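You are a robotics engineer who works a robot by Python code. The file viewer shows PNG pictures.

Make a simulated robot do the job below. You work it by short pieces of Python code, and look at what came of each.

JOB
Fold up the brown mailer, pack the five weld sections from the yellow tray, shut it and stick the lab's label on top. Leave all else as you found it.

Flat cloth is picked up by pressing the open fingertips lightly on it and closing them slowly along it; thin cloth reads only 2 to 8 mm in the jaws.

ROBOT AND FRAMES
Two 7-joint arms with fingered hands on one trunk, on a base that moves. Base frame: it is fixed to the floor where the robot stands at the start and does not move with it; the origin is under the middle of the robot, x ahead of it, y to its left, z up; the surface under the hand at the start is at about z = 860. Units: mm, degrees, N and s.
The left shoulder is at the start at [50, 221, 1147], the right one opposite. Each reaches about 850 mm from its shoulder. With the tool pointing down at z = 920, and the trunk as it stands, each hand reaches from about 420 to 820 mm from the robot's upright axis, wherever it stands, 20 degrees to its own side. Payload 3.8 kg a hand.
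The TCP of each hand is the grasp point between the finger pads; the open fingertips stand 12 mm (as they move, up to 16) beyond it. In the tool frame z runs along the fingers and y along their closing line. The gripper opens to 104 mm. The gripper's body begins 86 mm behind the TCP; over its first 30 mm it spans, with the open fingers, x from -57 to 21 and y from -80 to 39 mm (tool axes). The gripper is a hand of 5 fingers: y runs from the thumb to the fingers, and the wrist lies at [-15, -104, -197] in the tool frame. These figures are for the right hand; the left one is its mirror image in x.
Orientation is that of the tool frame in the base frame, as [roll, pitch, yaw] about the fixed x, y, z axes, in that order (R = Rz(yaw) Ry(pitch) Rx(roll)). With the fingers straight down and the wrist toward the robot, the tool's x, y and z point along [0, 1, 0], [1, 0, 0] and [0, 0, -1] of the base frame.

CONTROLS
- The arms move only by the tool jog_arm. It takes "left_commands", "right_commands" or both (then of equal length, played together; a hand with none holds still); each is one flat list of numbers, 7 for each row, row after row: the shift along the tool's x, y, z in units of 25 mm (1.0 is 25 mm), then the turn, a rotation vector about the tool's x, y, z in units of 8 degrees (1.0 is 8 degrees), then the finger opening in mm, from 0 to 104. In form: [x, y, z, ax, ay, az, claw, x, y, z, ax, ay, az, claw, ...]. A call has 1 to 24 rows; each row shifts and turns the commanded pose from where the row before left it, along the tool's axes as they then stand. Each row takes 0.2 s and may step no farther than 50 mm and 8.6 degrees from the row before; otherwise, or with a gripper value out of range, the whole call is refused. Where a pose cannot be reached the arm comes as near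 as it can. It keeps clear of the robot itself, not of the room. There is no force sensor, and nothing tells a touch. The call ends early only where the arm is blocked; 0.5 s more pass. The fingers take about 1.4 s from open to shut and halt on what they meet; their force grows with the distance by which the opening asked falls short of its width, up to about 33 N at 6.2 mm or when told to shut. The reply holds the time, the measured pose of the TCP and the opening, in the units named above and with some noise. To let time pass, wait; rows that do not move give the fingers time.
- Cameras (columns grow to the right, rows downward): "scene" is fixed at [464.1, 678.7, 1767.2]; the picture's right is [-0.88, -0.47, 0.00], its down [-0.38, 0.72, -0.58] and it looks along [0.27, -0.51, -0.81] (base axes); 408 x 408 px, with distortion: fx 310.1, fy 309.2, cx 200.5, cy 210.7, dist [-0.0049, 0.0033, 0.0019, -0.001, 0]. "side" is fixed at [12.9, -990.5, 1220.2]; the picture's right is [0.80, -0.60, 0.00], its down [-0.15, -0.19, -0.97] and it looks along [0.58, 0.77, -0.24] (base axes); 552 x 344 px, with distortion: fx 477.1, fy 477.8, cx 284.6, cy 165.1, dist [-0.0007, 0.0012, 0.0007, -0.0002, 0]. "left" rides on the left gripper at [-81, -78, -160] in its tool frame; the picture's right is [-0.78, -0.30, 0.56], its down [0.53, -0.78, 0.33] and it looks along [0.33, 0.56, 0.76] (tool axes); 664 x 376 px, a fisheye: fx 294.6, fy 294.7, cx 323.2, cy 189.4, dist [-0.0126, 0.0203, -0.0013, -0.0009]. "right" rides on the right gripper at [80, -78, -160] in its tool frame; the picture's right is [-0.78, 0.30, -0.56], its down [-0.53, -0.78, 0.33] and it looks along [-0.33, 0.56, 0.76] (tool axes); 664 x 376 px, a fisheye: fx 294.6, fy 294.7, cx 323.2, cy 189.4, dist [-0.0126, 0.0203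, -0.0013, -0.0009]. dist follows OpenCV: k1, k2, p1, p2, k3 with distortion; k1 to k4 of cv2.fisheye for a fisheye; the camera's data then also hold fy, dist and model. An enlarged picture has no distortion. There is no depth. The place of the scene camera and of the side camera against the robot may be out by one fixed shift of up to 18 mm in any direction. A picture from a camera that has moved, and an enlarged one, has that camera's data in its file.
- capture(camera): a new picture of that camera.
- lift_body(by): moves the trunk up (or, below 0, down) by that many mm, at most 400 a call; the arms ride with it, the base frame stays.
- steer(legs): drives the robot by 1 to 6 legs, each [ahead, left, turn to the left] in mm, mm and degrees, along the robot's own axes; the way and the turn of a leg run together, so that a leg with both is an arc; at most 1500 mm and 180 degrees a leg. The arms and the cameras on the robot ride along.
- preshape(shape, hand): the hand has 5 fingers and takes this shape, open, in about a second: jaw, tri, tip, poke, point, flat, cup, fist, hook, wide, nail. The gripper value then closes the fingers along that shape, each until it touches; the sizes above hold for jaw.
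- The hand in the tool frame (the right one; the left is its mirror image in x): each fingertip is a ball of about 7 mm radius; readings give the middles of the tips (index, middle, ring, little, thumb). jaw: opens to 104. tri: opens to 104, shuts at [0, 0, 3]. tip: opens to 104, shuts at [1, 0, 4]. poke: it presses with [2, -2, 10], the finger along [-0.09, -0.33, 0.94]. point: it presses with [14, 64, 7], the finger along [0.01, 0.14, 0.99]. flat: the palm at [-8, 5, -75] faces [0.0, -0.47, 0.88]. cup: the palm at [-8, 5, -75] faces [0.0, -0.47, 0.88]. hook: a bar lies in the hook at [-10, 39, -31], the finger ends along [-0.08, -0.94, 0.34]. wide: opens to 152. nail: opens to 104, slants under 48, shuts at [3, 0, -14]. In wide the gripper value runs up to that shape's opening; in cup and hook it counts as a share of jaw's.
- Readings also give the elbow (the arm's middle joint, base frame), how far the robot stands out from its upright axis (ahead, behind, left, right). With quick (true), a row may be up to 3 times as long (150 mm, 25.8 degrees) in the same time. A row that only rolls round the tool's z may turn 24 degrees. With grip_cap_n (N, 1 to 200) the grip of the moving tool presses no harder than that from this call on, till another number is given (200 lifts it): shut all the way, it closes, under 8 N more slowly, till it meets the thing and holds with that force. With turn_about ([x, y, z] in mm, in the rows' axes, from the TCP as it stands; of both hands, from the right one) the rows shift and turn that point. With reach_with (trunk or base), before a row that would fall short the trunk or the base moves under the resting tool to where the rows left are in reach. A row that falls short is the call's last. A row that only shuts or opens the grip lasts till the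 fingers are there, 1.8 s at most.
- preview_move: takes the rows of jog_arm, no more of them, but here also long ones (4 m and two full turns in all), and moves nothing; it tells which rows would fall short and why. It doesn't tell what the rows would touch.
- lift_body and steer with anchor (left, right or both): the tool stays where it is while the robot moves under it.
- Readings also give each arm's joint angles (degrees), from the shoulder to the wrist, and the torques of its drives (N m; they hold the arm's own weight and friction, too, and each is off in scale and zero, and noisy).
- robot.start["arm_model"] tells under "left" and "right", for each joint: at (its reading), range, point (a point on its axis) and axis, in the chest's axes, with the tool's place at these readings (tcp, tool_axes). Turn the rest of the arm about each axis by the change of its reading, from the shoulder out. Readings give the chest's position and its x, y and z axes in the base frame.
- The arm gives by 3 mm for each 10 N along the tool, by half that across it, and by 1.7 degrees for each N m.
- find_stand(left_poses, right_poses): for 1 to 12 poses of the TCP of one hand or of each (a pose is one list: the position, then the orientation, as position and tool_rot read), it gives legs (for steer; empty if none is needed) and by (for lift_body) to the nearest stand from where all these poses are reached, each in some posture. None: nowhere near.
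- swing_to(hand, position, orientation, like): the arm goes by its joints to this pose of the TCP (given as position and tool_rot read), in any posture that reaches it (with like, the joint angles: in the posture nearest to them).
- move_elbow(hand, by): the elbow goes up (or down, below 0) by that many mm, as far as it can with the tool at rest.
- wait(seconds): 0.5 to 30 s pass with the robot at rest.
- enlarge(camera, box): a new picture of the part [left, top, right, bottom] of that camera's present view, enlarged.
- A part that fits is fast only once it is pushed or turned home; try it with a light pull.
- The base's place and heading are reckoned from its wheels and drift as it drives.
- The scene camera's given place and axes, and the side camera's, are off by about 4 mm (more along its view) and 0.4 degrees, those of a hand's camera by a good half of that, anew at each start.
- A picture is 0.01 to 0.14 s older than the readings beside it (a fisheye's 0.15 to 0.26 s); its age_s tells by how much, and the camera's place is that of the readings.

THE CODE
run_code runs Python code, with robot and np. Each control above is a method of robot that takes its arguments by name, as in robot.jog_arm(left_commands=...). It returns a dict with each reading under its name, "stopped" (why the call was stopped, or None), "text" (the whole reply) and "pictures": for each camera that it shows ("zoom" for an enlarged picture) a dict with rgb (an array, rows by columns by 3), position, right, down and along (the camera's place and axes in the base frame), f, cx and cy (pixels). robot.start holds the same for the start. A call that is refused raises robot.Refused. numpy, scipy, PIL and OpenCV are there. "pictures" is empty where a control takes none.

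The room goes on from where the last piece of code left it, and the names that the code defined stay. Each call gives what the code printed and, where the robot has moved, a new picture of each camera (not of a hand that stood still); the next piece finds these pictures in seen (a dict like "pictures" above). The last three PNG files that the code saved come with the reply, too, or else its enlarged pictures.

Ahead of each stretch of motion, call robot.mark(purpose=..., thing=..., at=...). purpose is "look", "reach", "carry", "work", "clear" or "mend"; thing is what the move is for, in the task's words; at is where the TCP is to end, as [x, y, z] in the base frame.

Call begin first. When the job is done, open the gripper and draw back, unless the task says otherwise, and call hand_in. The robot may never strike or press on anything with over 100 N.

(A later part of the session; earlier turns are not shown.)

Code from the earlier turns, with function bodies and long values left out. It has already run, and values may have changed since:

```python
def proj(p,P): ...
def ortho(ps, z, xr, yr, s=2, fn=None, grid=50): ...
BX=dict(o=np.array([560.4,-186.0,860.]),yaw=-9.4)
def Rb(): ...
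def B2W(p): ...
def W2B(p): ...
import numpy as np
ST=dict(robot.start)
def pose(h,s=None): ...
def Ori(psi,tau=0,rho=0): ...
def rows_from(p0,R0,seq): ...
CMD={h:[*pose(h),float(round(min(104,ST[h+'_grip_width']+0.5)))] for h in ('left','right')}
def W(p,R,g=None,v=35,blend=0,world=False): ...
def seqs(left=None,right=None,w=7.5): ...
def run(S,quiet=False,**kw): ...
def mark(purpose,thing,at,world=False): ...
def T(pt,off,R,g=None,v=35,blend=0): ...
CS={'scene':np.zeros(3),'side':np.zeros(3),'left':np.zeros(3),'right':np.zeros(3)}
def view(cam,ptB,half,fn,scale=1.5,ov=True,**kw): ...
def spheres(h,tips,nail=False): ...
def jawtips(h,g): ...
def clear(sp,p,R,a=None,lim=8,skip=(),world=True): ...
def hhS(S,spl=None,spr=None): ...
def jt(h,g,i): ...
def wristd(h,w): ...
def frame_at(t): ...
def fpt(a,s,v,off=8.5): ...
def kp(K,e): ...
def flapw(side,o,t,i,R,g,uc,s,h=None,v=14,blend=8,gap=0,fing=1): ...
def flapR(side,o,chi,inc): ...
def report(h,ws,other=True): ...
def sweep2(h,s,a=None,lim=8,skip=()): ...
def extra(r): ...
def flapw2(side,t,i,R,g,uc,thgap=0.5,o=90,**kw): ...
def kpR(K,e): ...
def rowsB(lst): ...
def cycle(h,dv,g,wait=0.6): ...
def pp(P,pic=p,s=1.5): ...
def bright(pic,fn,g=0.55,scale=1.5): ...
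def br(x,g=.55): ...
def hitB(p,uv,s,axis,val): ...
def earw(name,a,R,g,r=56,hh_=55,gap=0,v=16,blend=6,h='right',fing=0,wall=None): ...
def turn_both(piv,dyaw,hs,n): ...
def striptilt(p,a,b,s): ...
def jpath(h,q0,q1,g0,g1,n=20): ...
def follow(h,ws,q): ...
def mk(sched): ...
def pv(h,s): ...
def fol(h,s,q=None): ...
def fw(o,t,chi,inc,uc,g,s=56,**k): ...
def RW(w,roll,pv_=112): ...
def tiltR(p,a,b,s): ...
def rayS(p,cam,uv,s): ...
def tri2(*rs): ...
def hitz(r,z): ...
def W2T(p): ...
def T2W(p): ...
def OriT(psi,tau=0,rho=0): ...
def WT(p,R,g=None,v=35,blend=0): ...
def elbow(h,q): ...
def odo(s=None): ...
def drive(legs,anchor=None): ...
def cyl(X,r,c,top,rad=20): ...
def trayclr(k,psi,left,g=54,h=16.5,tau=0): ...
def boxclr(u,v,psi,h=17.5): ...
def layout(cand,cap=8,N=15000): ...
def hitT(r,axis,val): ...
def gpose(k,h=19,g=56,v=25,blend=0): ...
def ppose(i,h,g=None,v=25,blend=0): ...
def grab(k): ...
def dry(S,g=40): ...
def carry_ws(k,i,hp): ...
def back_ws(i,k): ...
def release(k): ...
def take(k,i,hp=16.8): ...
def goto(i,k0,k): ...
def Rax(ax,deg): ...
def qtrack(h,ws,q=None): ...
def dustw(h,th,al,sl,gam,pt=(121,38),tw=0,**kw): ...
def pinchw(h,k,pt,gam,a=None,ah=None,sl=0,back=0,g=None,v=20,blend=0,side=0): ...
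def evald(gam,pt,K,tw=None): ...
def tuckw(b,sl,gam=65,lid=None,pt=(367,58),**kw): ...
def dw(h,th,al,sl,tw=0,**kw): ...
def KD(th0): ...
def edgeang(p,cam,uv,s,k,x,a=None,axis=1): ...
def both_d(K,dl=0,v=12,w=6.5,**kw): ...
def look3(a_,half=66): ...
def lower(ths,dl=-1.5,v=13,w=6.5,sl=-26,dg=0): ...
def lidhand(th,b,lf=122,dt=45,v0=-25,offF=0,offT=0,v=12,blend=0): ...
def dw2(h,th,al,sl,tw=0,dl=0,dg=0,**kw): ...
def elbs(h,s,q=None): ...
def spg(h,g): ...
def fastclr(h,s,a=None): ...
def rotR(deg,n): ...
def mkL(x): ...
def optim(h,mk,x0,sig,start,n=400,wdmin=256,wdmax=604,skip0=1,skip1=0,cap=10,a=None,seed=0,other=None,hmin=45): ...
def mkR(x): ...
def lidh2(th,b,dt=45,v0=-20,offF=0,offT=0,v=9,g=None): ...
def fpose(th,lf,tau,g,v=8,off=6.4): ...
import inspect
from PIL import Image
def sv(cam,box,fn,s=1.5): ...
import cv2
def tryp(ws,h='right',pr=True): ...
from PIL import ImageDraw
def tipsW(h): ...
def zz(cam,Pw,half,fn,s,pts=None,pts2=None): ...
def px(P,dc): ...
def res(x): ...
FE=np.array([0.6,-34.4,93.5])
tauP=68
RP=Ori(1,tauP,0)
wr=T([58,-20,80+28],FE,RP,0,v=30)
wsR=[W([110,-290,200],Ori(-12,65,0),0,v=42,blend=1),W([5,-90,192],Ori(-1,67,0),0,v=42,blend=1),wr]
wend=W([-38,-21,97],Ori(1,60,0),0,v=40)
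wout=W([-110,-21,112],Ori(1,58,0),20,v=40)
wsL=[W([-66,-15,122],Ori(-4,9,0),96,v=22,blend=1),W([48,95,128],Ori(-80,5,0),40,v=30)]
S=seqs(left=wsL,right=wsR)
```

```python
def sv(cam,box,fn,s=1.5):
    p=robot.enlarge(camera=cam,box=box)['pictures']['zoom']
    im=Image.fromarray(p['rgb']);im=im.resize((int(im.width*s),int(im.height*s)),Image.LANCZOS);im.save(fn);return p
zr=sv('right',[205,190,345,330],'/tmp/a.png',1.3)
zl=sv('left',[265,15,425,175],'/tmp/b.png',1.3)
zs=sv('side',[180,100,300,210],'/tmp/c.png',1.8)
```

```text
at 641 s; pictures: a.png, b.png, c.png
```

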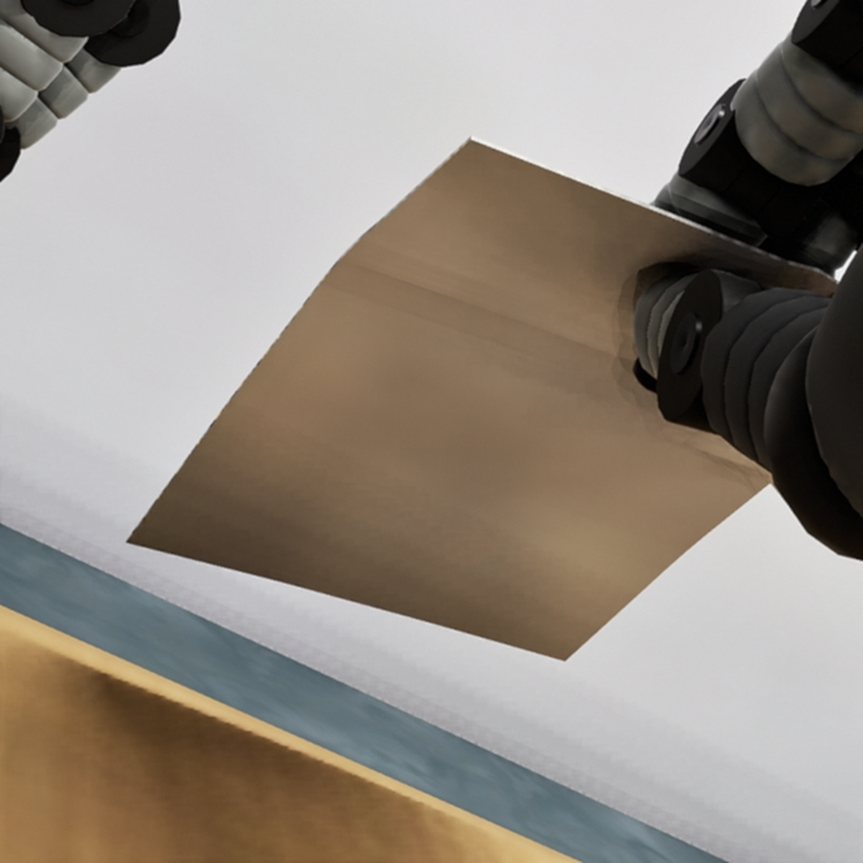

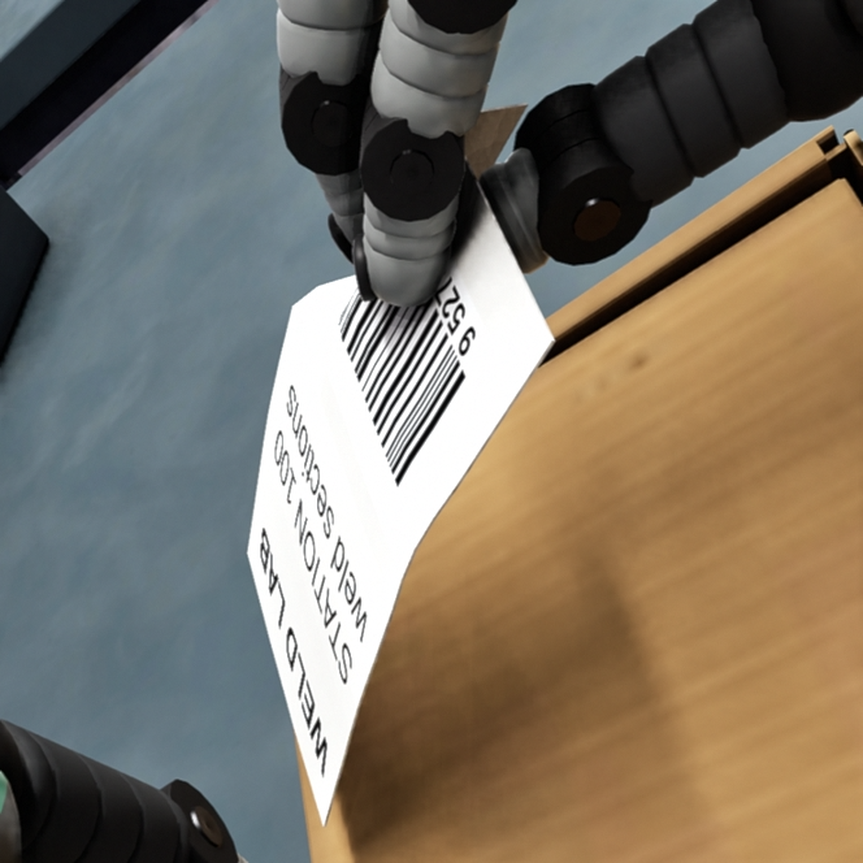

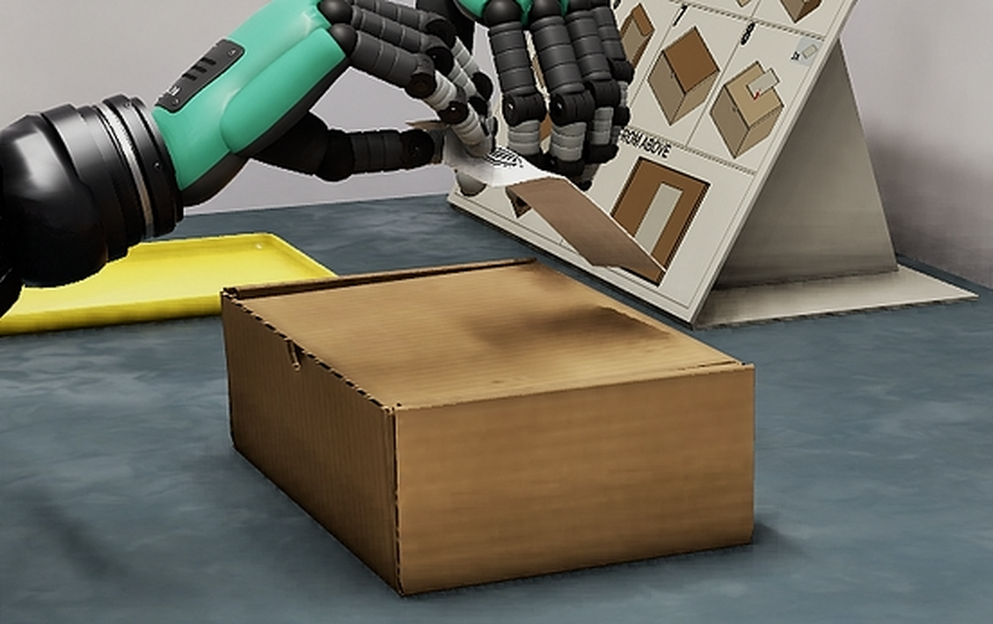

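```python
pr,Rr=pose('right')
LB={}
for nm,a,b,c in (('NL',(554,341),(471,138),(407,124)),('FL',(324,826),(127,542),(592,265)),('FR',(247,553),(566,660),(665,276))):
    ra,rb,rc=rayS(zl,'left',a,1.3),rayS(zr,'right',b,1.3),rayS(zs,'side',c,1.8)
    x,e=tri2(ra,rb,rc);x2,e2=tri2(ra,rc);x3,e3=tri2(ra,rb);LB[nm]=x
    print(nm,e,W2B(x).round(1),W2B(x2).round(1),W2B(x3).round(1),'tool',(Rr.T@(x-pr)).round(1))
print(np.linalg.norm(LB['FL']-LB['FR']),np.linalg.norm(LB['FL']-LB['NL']))
# box corners (top) in side picture
for nm,uv in (('front right top',(397,408)),('back right top',(754,366)),('back left top',(535,260)),('front left top',(222,292))):
    print(nm,W2B(hitz(rayS(zs,'side',uv,1.8),860+82)).round(1))
for nm,uv in (('front right bot',(402,596)),('back right bot',(753,543))):
    print(nm,W2B(hitz(rayS(zs,'side',uv,1.8),860)).round(1))
view('left',[0,0,80],170,'/tmp/a.png',1.3)
```

```text
NL [0.4, 1.3, 1.2] [-23.8  16.9 170.5] [-23.7  16.3 169.6] [-23.5  17.2 171.3] tool [36.3 -5.2 -9.2]
FL [0.8, 1.0, 1.2] [62.   9.8 99.4] [62.  10.4 98.9] [62.8  9.6 99.7] tool [ 28.2 -38.5  97. ]
FR [0.8, 2.0, 2.6] [ 65.7 -65.4 110. ] [ 65.7 -66.1 108.8] [ 65.9 -64.8 111.6] tool [-47.1 -27.9  95.5]
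76.08082863714117 111.57537572321486
front right top [ -83.3 -137.2   82. ]
back right top [  73.5 -136.9   82. ]
back left top [ 70.2 106.4  82. ]
front left top [-89.5 101.6  82. ]
front right bot [ -80.3 -126.4    0. ]
back right bot [  78.8 -124.9    0. ]
at 641 s; pictures: a.png
```

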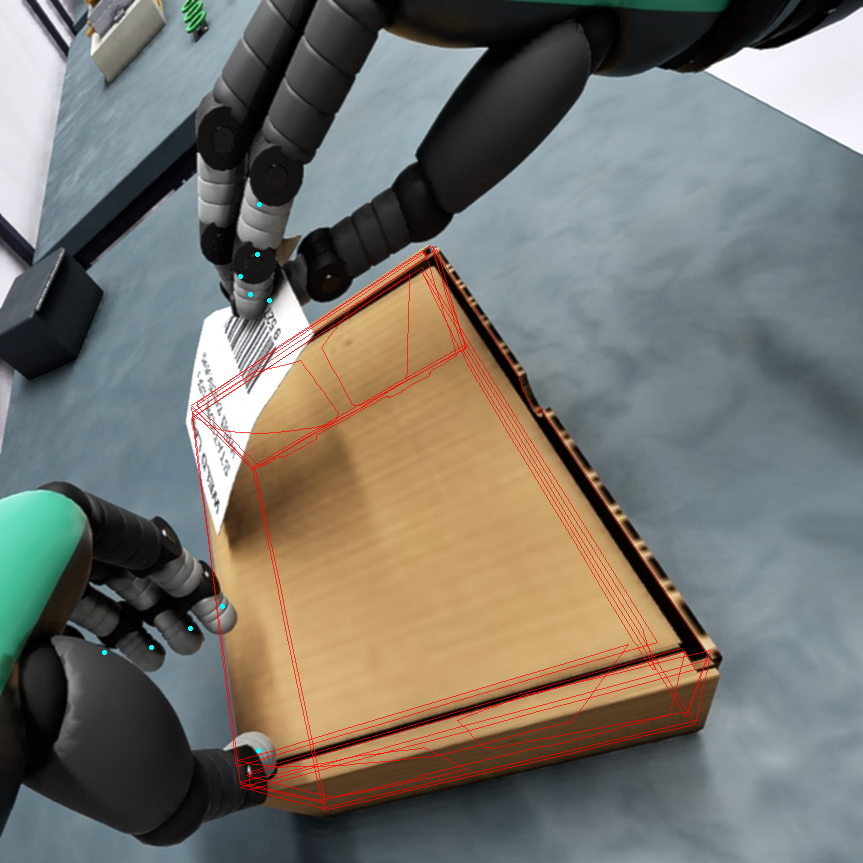

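```python
tFL=Rr.T@(LB['FL']-pr);tFR=Rr.T@(LB['FR']-pr);FE=(tFL+tFR)/2;et=(tFL-tFR);et/=np.linalg.norm(et)
ct=FE-(FE@et)*et;ch=np.linalg.norm(ct);ct/=ch
def Rlab(slope):
    a=np.radians(slope);cb=np.array([np.cos(a),0,-np.sin(a)]);eb=np.array([0,1.,0])
    return np.column_stack([cb,eb,np.cross(cb,eb)])@np.column_stack([ct,et,np.cross(ct,et)]).T
errR=np.array([3,2.7,-2.5])
R1=Rlab(41);print(ch,R1.round(2),np.degrees(np.arccos(-R1[2,2])))
F0=np.array([61,-20,80.])
def arc(sl,c,R): 
    a=np.radians(sl);return W(F0+[-c*np.cos(a),-(FE@et),c*np.sin(a)]-errR,R,0,v=7,blend=1)
w0=T(F0+[0,0,9]-errR,FE,R1,0,v=8,blend=1);w1=T(F0-errR,FE,R1,0,v=6,blend=1)
wsR=[w0,w1,arc(32,ch-.3,Rlab(42.5)),arc(23,ch-.8,Rlab(44.5)),arc(14.5,ch-1.5,Rlab(47))];wsR[-1]['blend']=0
S=tryp(wsR)
pe,Re=S['right'][-1][:2]
print([ (W2B(pe+Re@jt('right',0,i))+errR).round(1).tolist() for i in range(5)], np.degrees(np.arccos(-Re[2,2])))
print(pv('right',S['right'][:24]))
try: print(clear(spheres('right',0) if False else spg('right',0),pe+Rb()@errR,Re,lim=15))
except Exception as e: print('clr',e)
```

```text
102.19126429057849 [[ 0.03  0.36  0.93]
 [ 0.99 -0.14  0.02]
 [ 0.14  0.92 -0.37]] 68.53390020719266
[-17. -21. 171.] 0 [10, 10, -39, 127, -68, -45, 62, 0] [-181, -4, -2] 330
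[-18. -20. 164.] 0 [9, 9, -39, 126, -73, -46, 67, 0] [-186, 1, -3] 337
[-19. -20. 157.] 0 [8, 8, -39, 125, -76, -46, 72, 0] [-191, 6, -4] 342
[-19. -20. 151.] 0 [8, 8, -39, 124, -77, -46, 73, 0] [-191, 6, -4] 345
[-22. -20. 146.] 0 [7, 8, -40, 124, -78, -46, 74, 0] [-197, 7, -5] 345
[-25. -20. 141.] 0 [6, 9, -40, 124, -78, -46, 74, 0] [-202, 1, -4] 344
[-29. -20. 135.] 0 [5, 9, -40, 125, -78, -47, 74, 0] [-207, 1, -5] 342
[-32. -20. 129.] 0 [4, 9, -40, 125, -78, -47, 74, 0] [-212, 1, -5] 342
[-35. -20. 124.] 0 [4, 9, -41, 125, -78, -47, 74, 0] [-212, 2, -5] 341
[-37. -20. 117.] 0 [3, 9, -41, 125, -77, -48, 74, 0] [-217, 2, -5] 341
[-38. -20. 111.] 0 [3, 9, -41, 125, -77, -48, 73, 0] [-217, 2, -5] 341
[-39. -20. 108.] 0 [2, 9, -41, 125, -76, -48, 73, 0] [-223, 1, -5] 341
[[-29.4, -12.0, 110.3], [-30.2, -28.8, 108.1], [-34.1, -44.9, 108.7], [-44.5, -60.3, 114.0], [-37.5, -15.9, 96.8]] 62.53517823057171
every row is in reach
{'F:th2': 14.3, 'lid:th2': 9.2, 'lid:th3': 9.2, 'tuck:th2': 12.7, 'tuck:th3': 14.0}
at 641 s; pictures: scene, side
```

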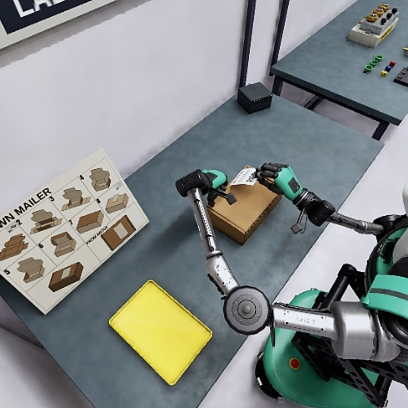

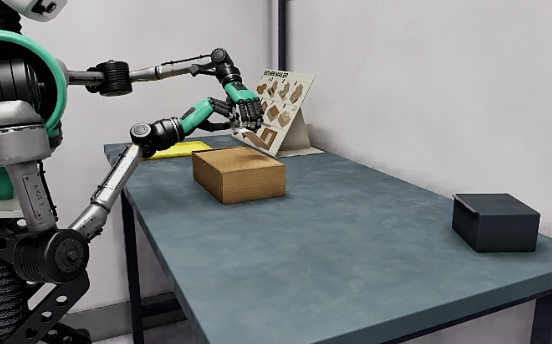

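```python
mark('carry',"the lab's label",W2B(pe))
r=run(S)
zr=sv('right',[205,160,365,320],'/tmp/a.png',1.3)
zl=sv('left',[290,60,450,220],'/tmp/b.png',1.3)
zs=sv('side',[180,110,300,210],'/tmp/c.png',1.8)
```

```text
t 644.1
right tcpB [-36.3 -19.  106.5] err [ 3.1  0.8 -1.2] rot 0.3 g 0.0 q [7, 14, -44, 124, -74, -53, 74]
   tips [[-32.6, -8.3, 108.6], [-31.7, -30.4, 108.6], [-39.2, -45.4, 102.4], [-47.7, -60.9, 109.0], [-36.2, -15.5, 102.0]]
at 644 s; pictures: scene, right, side, a.png, b.png, c.png
```

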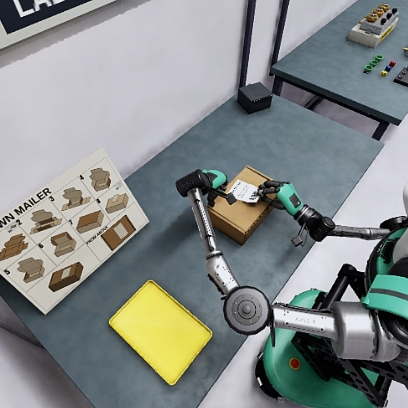

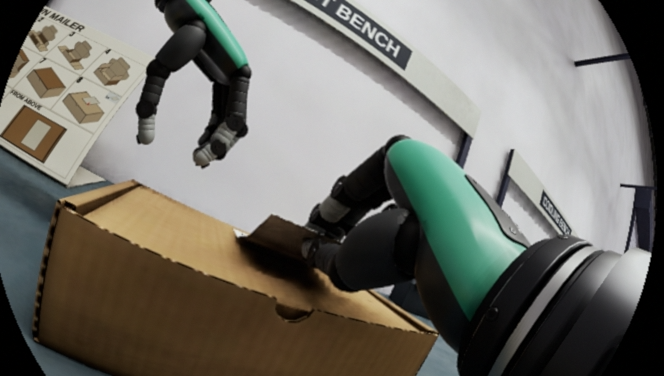

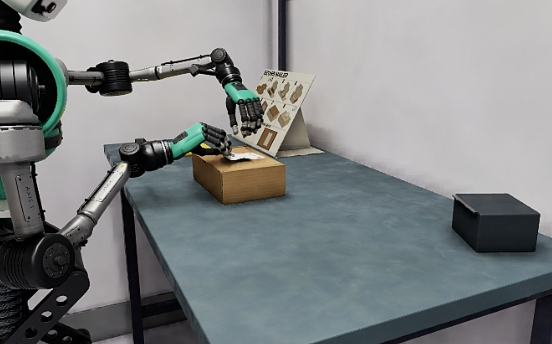

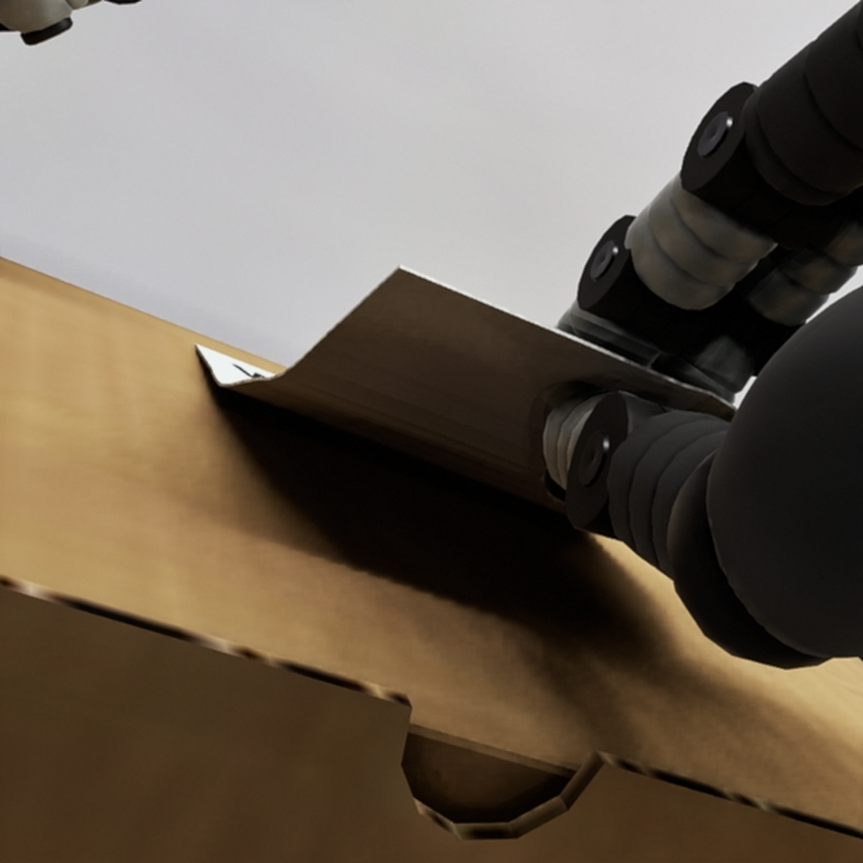

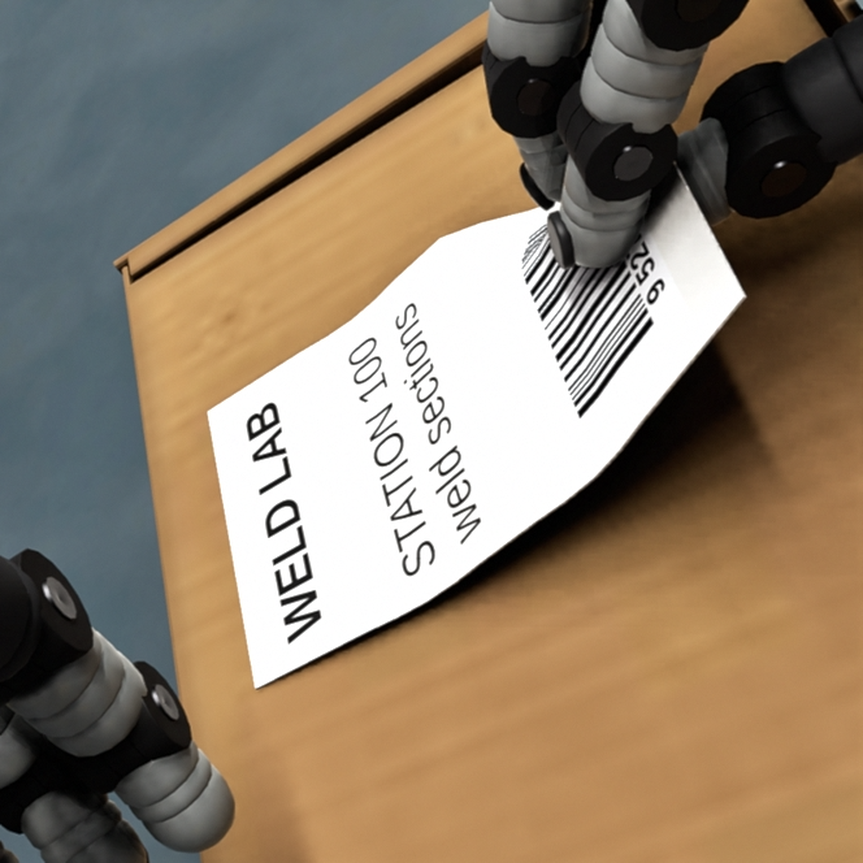

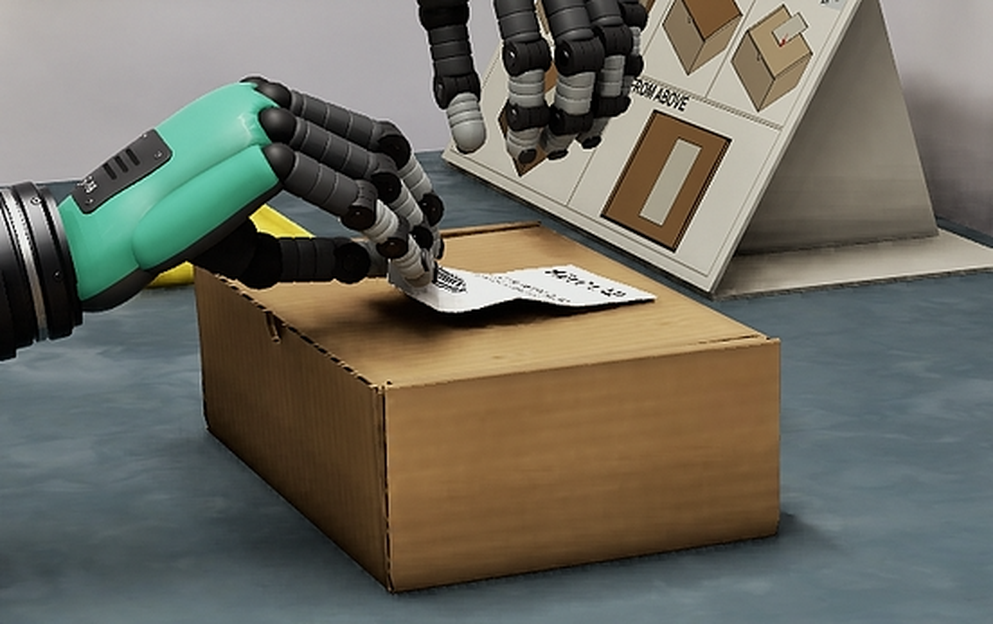

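```python
for nm,a,c in (('FL',(256,688),(570,264)),('FR',(208,412),(655,297))):
    ra,rc=rayS(zl,'left',a,1.3),rayS(zs,'side',c,1.8);x,e=tri2(ra,rc);print(nm,e,W2B(x).round(1),W2B(hitz(ra,860+80.5)).round(1))
ra=rayS(zl,'left',(745,295),1.3);x,e=tri2(ra,rayS(zr,'right',(400,267),1.3));print('NL',e,W2B(x).round(1))
x,e=tri2(rayS(zl,'left',(441,238),1.3),rayS(zs,'side',(517,297),1.8));print('hump',e,W2B(x).round(1))
for nm,a in (('lid back right',(135,282)),('wall back right',(114,263)),('lid back edge',(190,790))):
    print(nm,W2B(hitz(rayS(zl,'left',a,1.3),860+80)).round(1))
for g in (0,20,40): print(g,np.round(jawtips('left',g),1).tolist())
```

```text
FL [3.3, 3.3] [55.9 26.1 82.6] [60.6 22.5 80.5]
FR [0.5, 0.5] [ 59.5 -50.7  82.4] [ 61.  -53.3  80.5]
NL [0.8, 0.8] [-45.2  20.3 113.5]
hump [0.1, 0.1] [ -1.3 -53.3  88.8]
lid back right [  75.5 -109.7   80. ]
wall back right [  80.9 -121.5   80. ]
lid back edge [78.7 37.6 80. ]
0 [[-6.0, 7.0, 4.0], [11.0, 7.0, 4.0], [27.0, 8.0, 0.0], [42.0, 10.0, -12.0], [-0.0, -8.0, 3.0]]
20 [[-6.0, 17.0, 3.8], [11.0, 17.0, 4.0], [27.2, 18.0, 0.0], [42.2, 19.0, -13.3], [-0.0, -18.0, 2.8]]
40 [[-6.0, 27.0, 3.6], [11.0, 27.0, 4.0], [27.4, 28.0, 0.0], [42.4, 28.1, -14.7], [-0.0, -28.0, 2.6]]
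at 644 s; pictures: none, as the robot has not moved
```

```python
vL=-15.5;RLf=Ori(-88,1.5,0);errL=np.array([2.2,1.0,0.3])
def LP(u,h,g,v=8,blend=0): return W(np.array([u,vL,h])-errL,RLf,g,v,blend)
wsL=[W([42,10,113],Ori(-87,2,0),5,v=30,blend=1),LP(40,99,3,v=14,blend=1),LP(40,88.8,3,v=4)]
S=tryp(wsL,'left');print(pv('left',S['left']))
S2={'left':S['left'],'right':[(CMD['right'][0],CMD['right'][1],0)]*len(S['left'])};print(hhS(S2))
```

```text
[ 47.  80. 125.] 34 [90, 33, -73, 73, 109, -70, -47, 0] [31, 612, 260] 535
[ 45.  53. 121.] 23 [91, 29, -74, 71, 108, -70, -47, 0] [40, 593, 263] 540
[ 43.  25. 116.] 11 [91, 24, -75, 68, 108, -71, -47, 0] [50, 569, 262] 548
[ 41.   5. 110.] 5 [91, 21, -76, 66, 107, -71, -47, 0] [55, 555, 260] 553
[ 39.  -6. 104.] 4 [91, 19, -76, 65, 107, -70, -47, 0] [57, 545, 260] 555
[ 38. -16.  98.] 3 [91, 18, -77, 65, 106, -69, -47, 0] [59, 540, 260] 556
[ 38. -17.  94.] 3 [90, 18, -77, 64, 106, -69, -47, 0] [58, 540, 255] 556
[ 38. -17.  91.] 3 [90, 18, -77, 64, 106, -69, -48, 0] [58, 540, 255] 556
[ 38. -17.  88.] 3 [90, 18, -77, 64, 106, -69, -48, 0] [58, 540, 255] 556
every row is in reach
(55.4, 'idx3', 'mid3', 4)
at 644 s; pictures: scene, side
```

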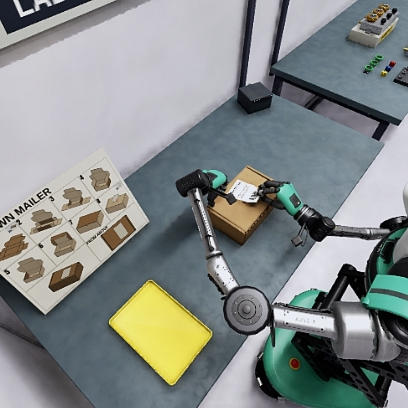

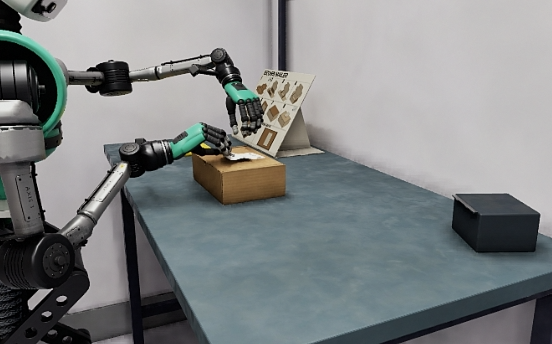

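```python
tq0=np.array(ST['left_joint torques'])
mark('work',"the lab's label",[40,vL,90])
r=run(S)
print(tq0,ST['left_joint torques'],ST['left_fingertips'])
zl=sv('left',[280,110,440,270],'/tmp/b.png',1.3)
zs=sv('side',[205,125,285,180],'/tmp/c.png',1.8)
zr=sv('right',[205,160,365,320],'/tmp/a.png',1.3)
```

```text
t 646.4
left tcpB [ 39.4 -12.9  91.6] err [1.6 3.6 3.1] rot 0.4 g 2.8 q [90, 18, -76, 64, 106, -70, -48]
   tips [[33.7, -21.8, 88.3], [50.8, -21.1, 88.0], [68.3, -21.7, 90.9], [81.7, -22.1, 103.9], [39.5, -4.6, 88.0]]
[17.38 -1.48  5.6   0.49  0.13  0.36  0.09] [16.89, -1.58, 3.96, 0.83, -0.14, -0.07, 0.01] [[-6.0, 8.6, 3.6], [11.1, 8.4, 3.8], [28.6, 9.7, 0.9], [41.9, 10.9, -12.1], [0.3, -8.4, 3.3]]
at 646 s; pictures: scene, left, side, b.png, c.png, a.png
```

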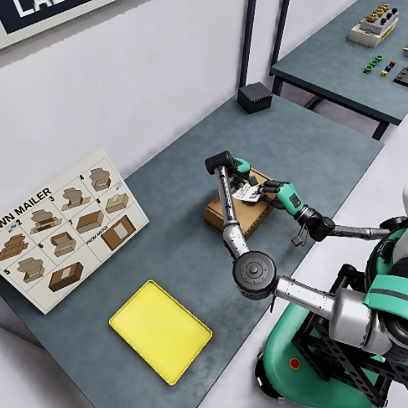

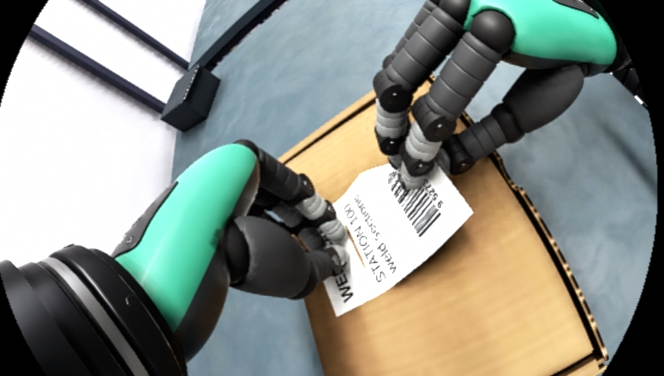

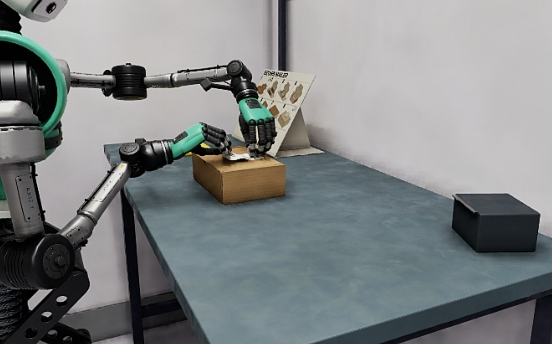

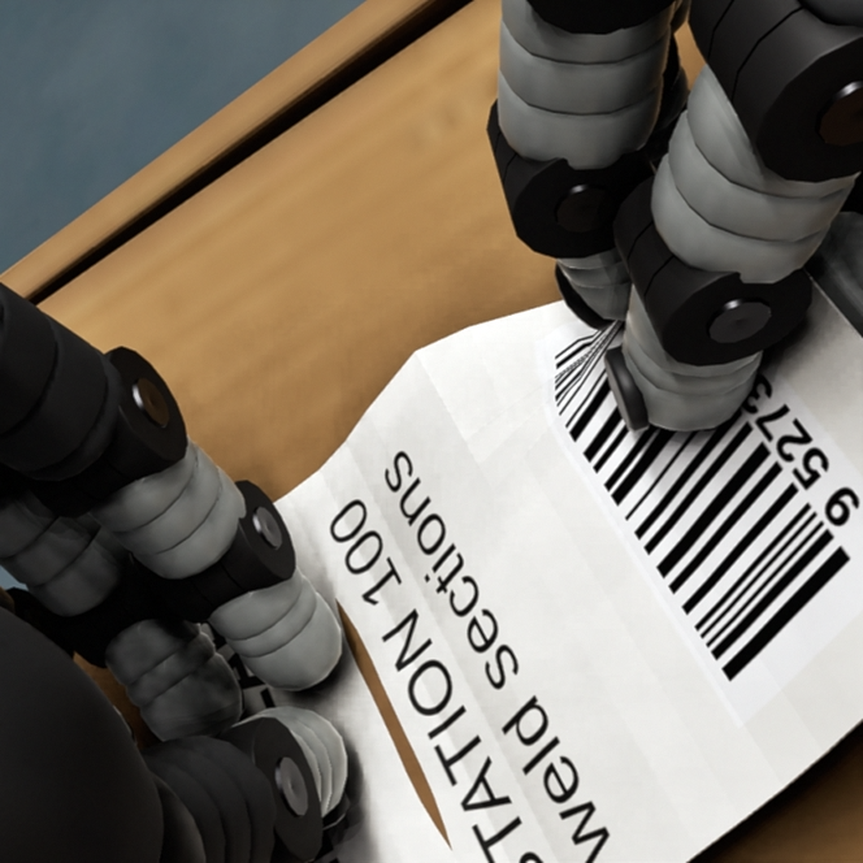

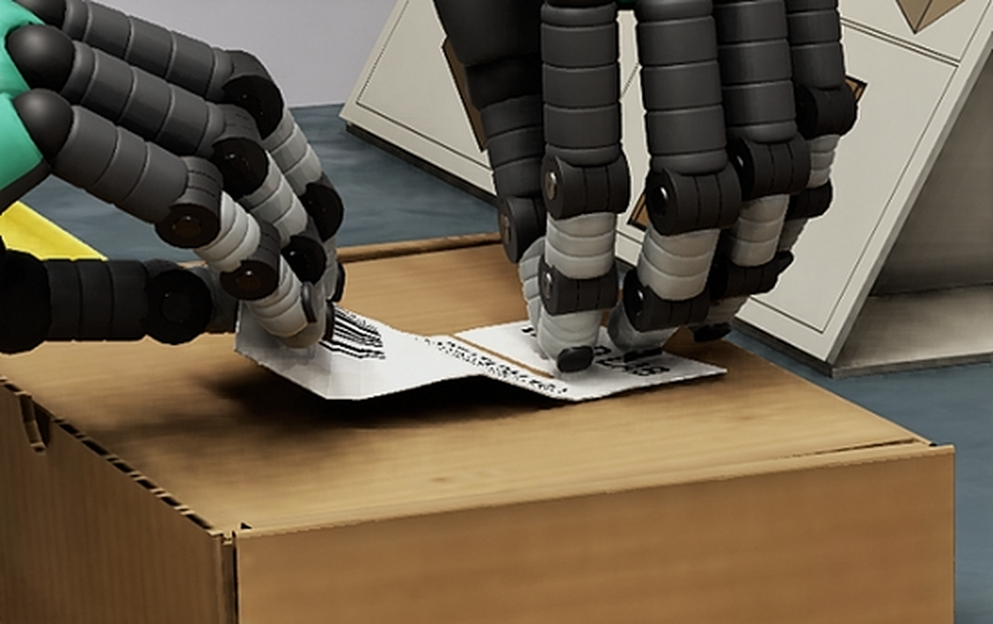

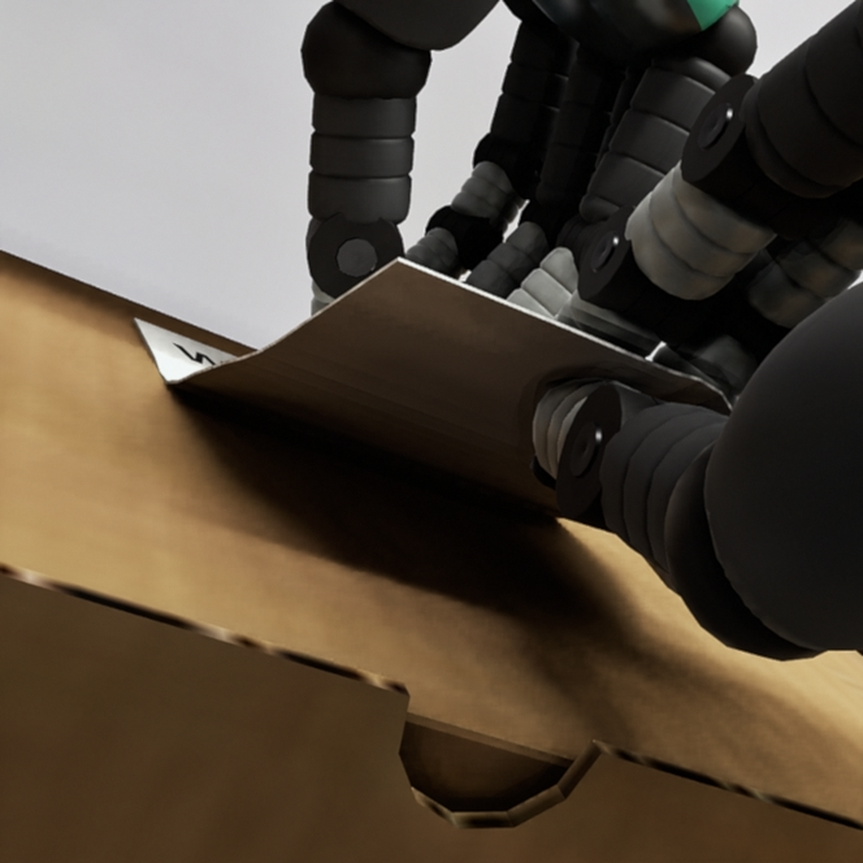

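```python
zl=sv('left',[300,150,490,340],'/tmp/b.png',1.3)
po=robot.capture(camera='left')['pictures']['left']
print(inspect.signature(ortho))
def orthoB(p,cam,h,fn,ur=(-110,110),vr=(-150,150),s=3,marks=()):
    us=np.arange(ur[1],ur[0],-1/s);vs=np.arange(vr[1],vr[0],-1/s)
    U,V=np.meshgrid(us,vs,indexing='ij');P=np.stack([U,V,np.full_like(U,h)],-1).reshape(-1,3)@Rb().T+BX['o']+CS[cam]
    uv=proj(p,P).reshape(len(us),len(vs),2).astype(np.float32)
    im=Image.fromarray(cv2.remap(p['rgb'],uv[...,0],uv[...,1],cv2.INTER_CUBIC));d=ImageDraw.Draw(im)
    for u in range(-100,101,20):
        y=(ur[1]-u)*s;d.line([0,y,12,y],fill='red');d.text((14,y-5),str(u),fill='red')
    for v in range(-140,141,20):
        x=(vr[1]-v)*s;d.line([x,0,x,12],fill='red');d.text((x-8,14),str(v),fill='red')
    im.save(fn)
orthoB(po,'left',80.5,'/tmp/a.png')
zc=robot.enlarge(camera='scene',box=[195,155,295,255])['pictures']['zoom'];orthoB(zc,'scene',80.5,'/tmp/c.png')
```

```text
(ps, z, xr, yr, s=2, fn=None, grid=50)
at 646 s; pictures: b.png, a.png, c.png
```

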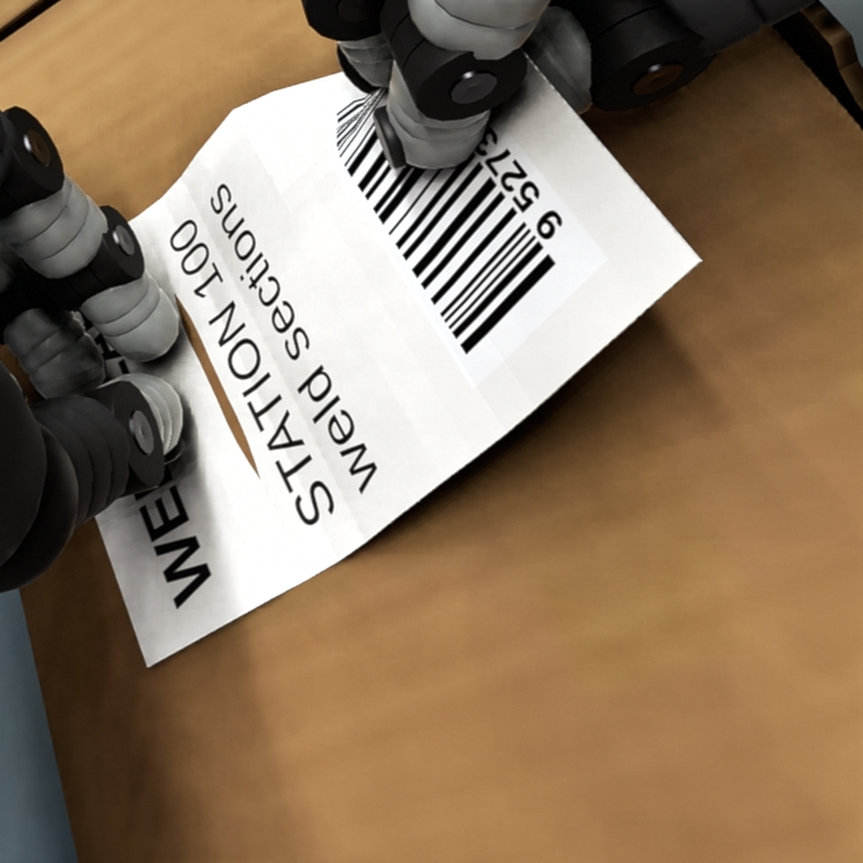

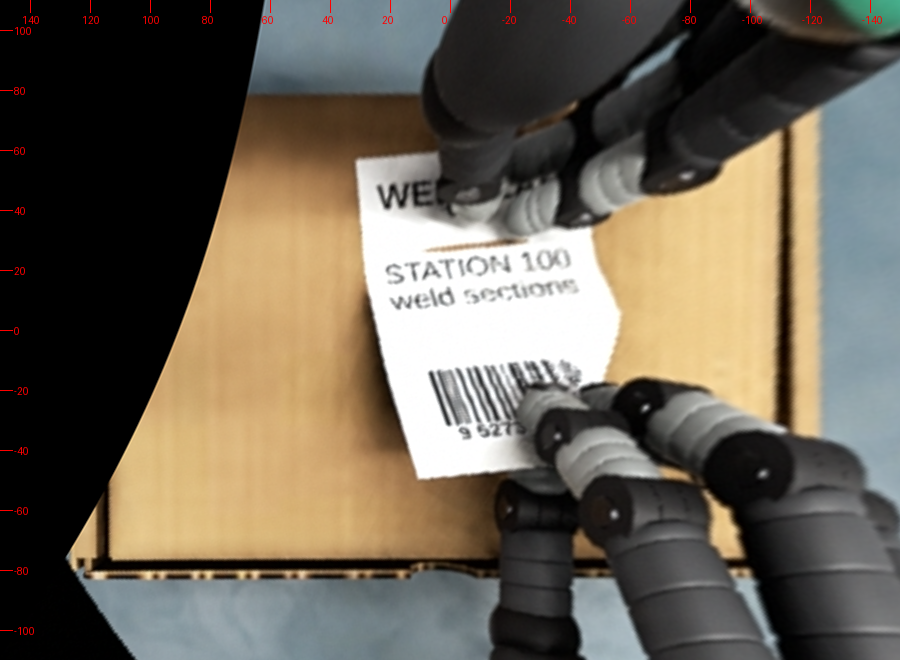

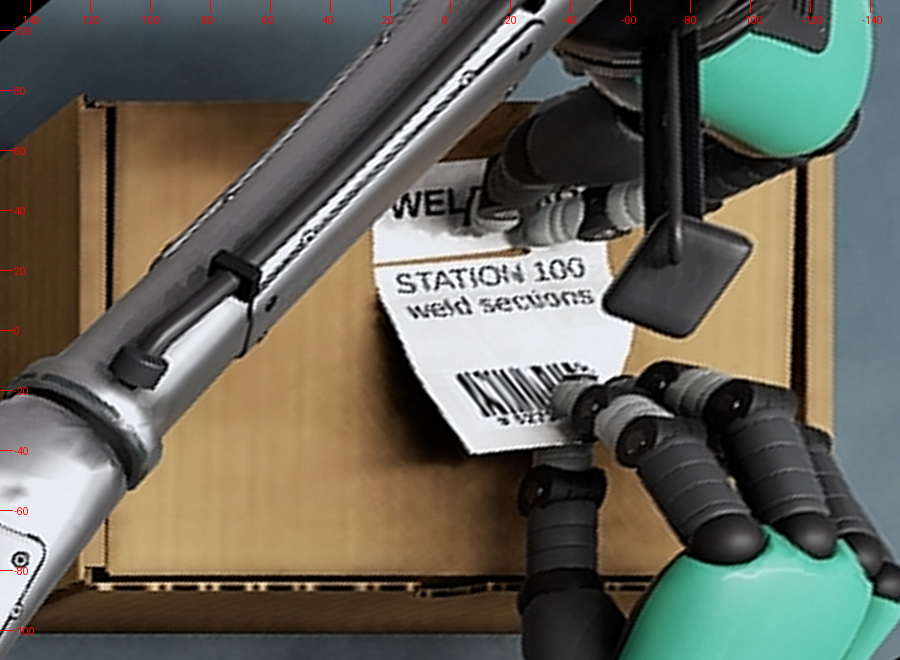

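```python
pl,Rl=CMD['left'][0],CMD['left'][1]
p2=pl+Rb()@[0,2.5,0.5]
Sp={'left':[(pl+(p2-pl)*f,Rl,g) for f,g in ((.3,14),(.65,27),(1,40),(1,40))]}
pB=W2B(CMD['right'][0]);Rc=Rb().T@CMD['right'][1]
wsR=[W(pB+[0,0,2],Rc,8,v=2),W(pB+[-1,0,5],Rc,18,v=3),W(pB+[-2,0,7],Rc,24,v=3),W(pB+[-34,0,9],Rc,28,v=12,blend=1),W([-62,-85,132],Ori(-3,56,0),40,v=35,blend=1),W([-5,-190,160],Ori(-3,48,0),60,v=42,blend=1),W([40,-300,190],Ori(0,42,0),70,v=42)]
S=tryp(wsR);print(pv('right',S['right'][:24]))
print(hhS({'right':S['right'],'left':[Sp['left'][-1]]*len(S['right'])}))
print([min(clear(spg('right',g),p+Rb()@[3,1,-1.2],R,lim=30).values(),default=99) for p,R,g in S['right']])
```

```text
[-39. -20. 109.] 4 [7, 14, -44, 125, -74, -53, 74, 0] [-198, -22, -1] 340
[-40. -20. 111.] 12 [7, 14, -44, 125, -73, -53, 74, 0] [-198, -22, -1] 338
[-41. -20. 114.] 21 [7, 14, -44, 126, -73, -54, 73, 0] [-198, -22, -1] 336
[-48. -20. 115.] 25 [6, 14, -44, 127, -73, -54, 73, 0] [-203, -22, -2] 331
[-59. -20. 116.] 26 [4, 14, -45, 129, -75, -55, 73, 0] [-213, -22, -2] 324
[-70. -20. 117.] 28 [3, 15, -46, 130, -76, -55, 73, 0] [-219, -27, -1] 316
[-69. -44. 122.] 32 [2, 18, -43, 135, -69, -55, 66, 0] [-222, -43, 3] 295
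[-64. -75. 130.] 38 [2, 21, -37, 139, -57, -56, 57, 0] [-219, -60, 7] 273
[ -50. -108.  138.] 44 [4, 25, -30, 142, -44, -57, 51, 0] [-206, -82, 15] 262
[ -31. -142.  147.] 51 [6, 29, -23, 142, -31, -58, 48, 0] [-194, -103, 25] 261
[ -13. -175.  156.] 57 [9, 34, -15, 141, -19, -59, 45, 0] [-179, -128, 41] 267
[   3. -210.  165.] 62 [11, 39, -8, 138, -6, -58, 43, 0] [-170, -151, 60] 278
[  18. -245.  175.] 65 [12, 45, -2, 135, 6, -55, 41, 0] [-167, -177, 83] 295
[  32. -281.  185.] 68 [13, 51, 3, 130, 17, -52, 39, 0] [-165, -199, 108] 317
[  40. -300.  190.] 70 [13, 54, 5, 127, 23, -50, 37, 0] [-166, -209, 121] 332
every row is in reach
(51.0, 'idx2', 'mid3', 0)
[9.7, 8.5, 7.7, 7.4, 6.4, 7.4, 11.8, 16.0, 23.4, 99, 99, 99, 99, 99, 99]
at 646 s; pictures: scene, side
```

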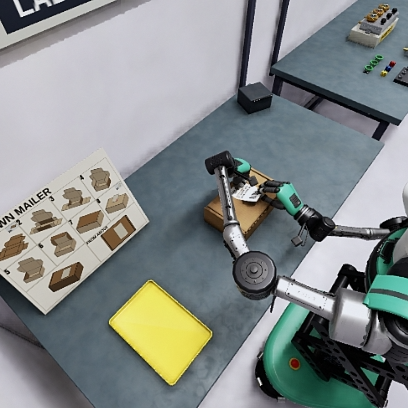

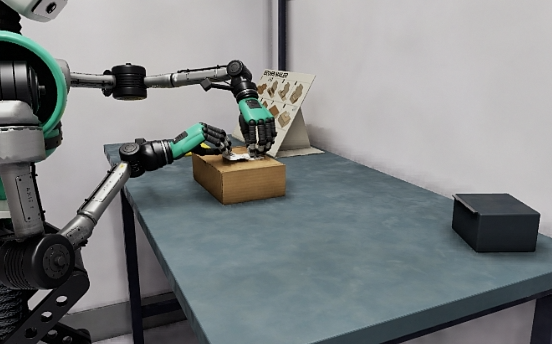

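```python
mark('work',"the lab's label",W2B(p2))
r=run(Sp)
sR=S['right'][:3]+[(S['right'][2][0],S['right'][2][1],24)]+S['right'][3:6]+[(B2W(pB+[-38,-2,10]),S['right'][5][1],28)]
mark('clear',"the lab's label",pB+[-38,-2,10])
r=run({'right':sR})
po=robot.capture(camera='left')['pictures']['left'];orthoB(po,'left',80.5,'/tmp/a.png')
zs=sv('side',[205,125,285,180],'/tmp/c.png',1.8)
zr=sv('right',[195,160,355,320],'/tmp/b.png',1.3)
```

```text
t 648.3
left tcpB [ 39.9 -12.4  91. ] err [2.1 1.6 2. ] rot 0.3 g 35.1 q [90, 18, -76, 64, 106, -70, -48]
   tips [[35.4, -35.1, 88.8], [52.4, -36.3, 87.9], [69.5, -39.6, 90.8], [83.8, -40.0, 104.4], [37.9, 5.8, 89.1]]
t 651.5
right tcpB [-74.8 -20.6 116.2] err [ 2.7  1.2 -1.5] rot 0.3 g 28.8 q [3, 16, -47, 131, -76, -56, 73]
   tips [[-62.0, -18.4, 133.2], [-61.8, -33.8, 131.2], [-66.1, -50.2, 131.1], [-76.2, -65.5, 135.6], [-82.7, -17.5, 95.6]]
at 652 s; pictures: scene, right, left, side, a.png, c.png, b.png
```

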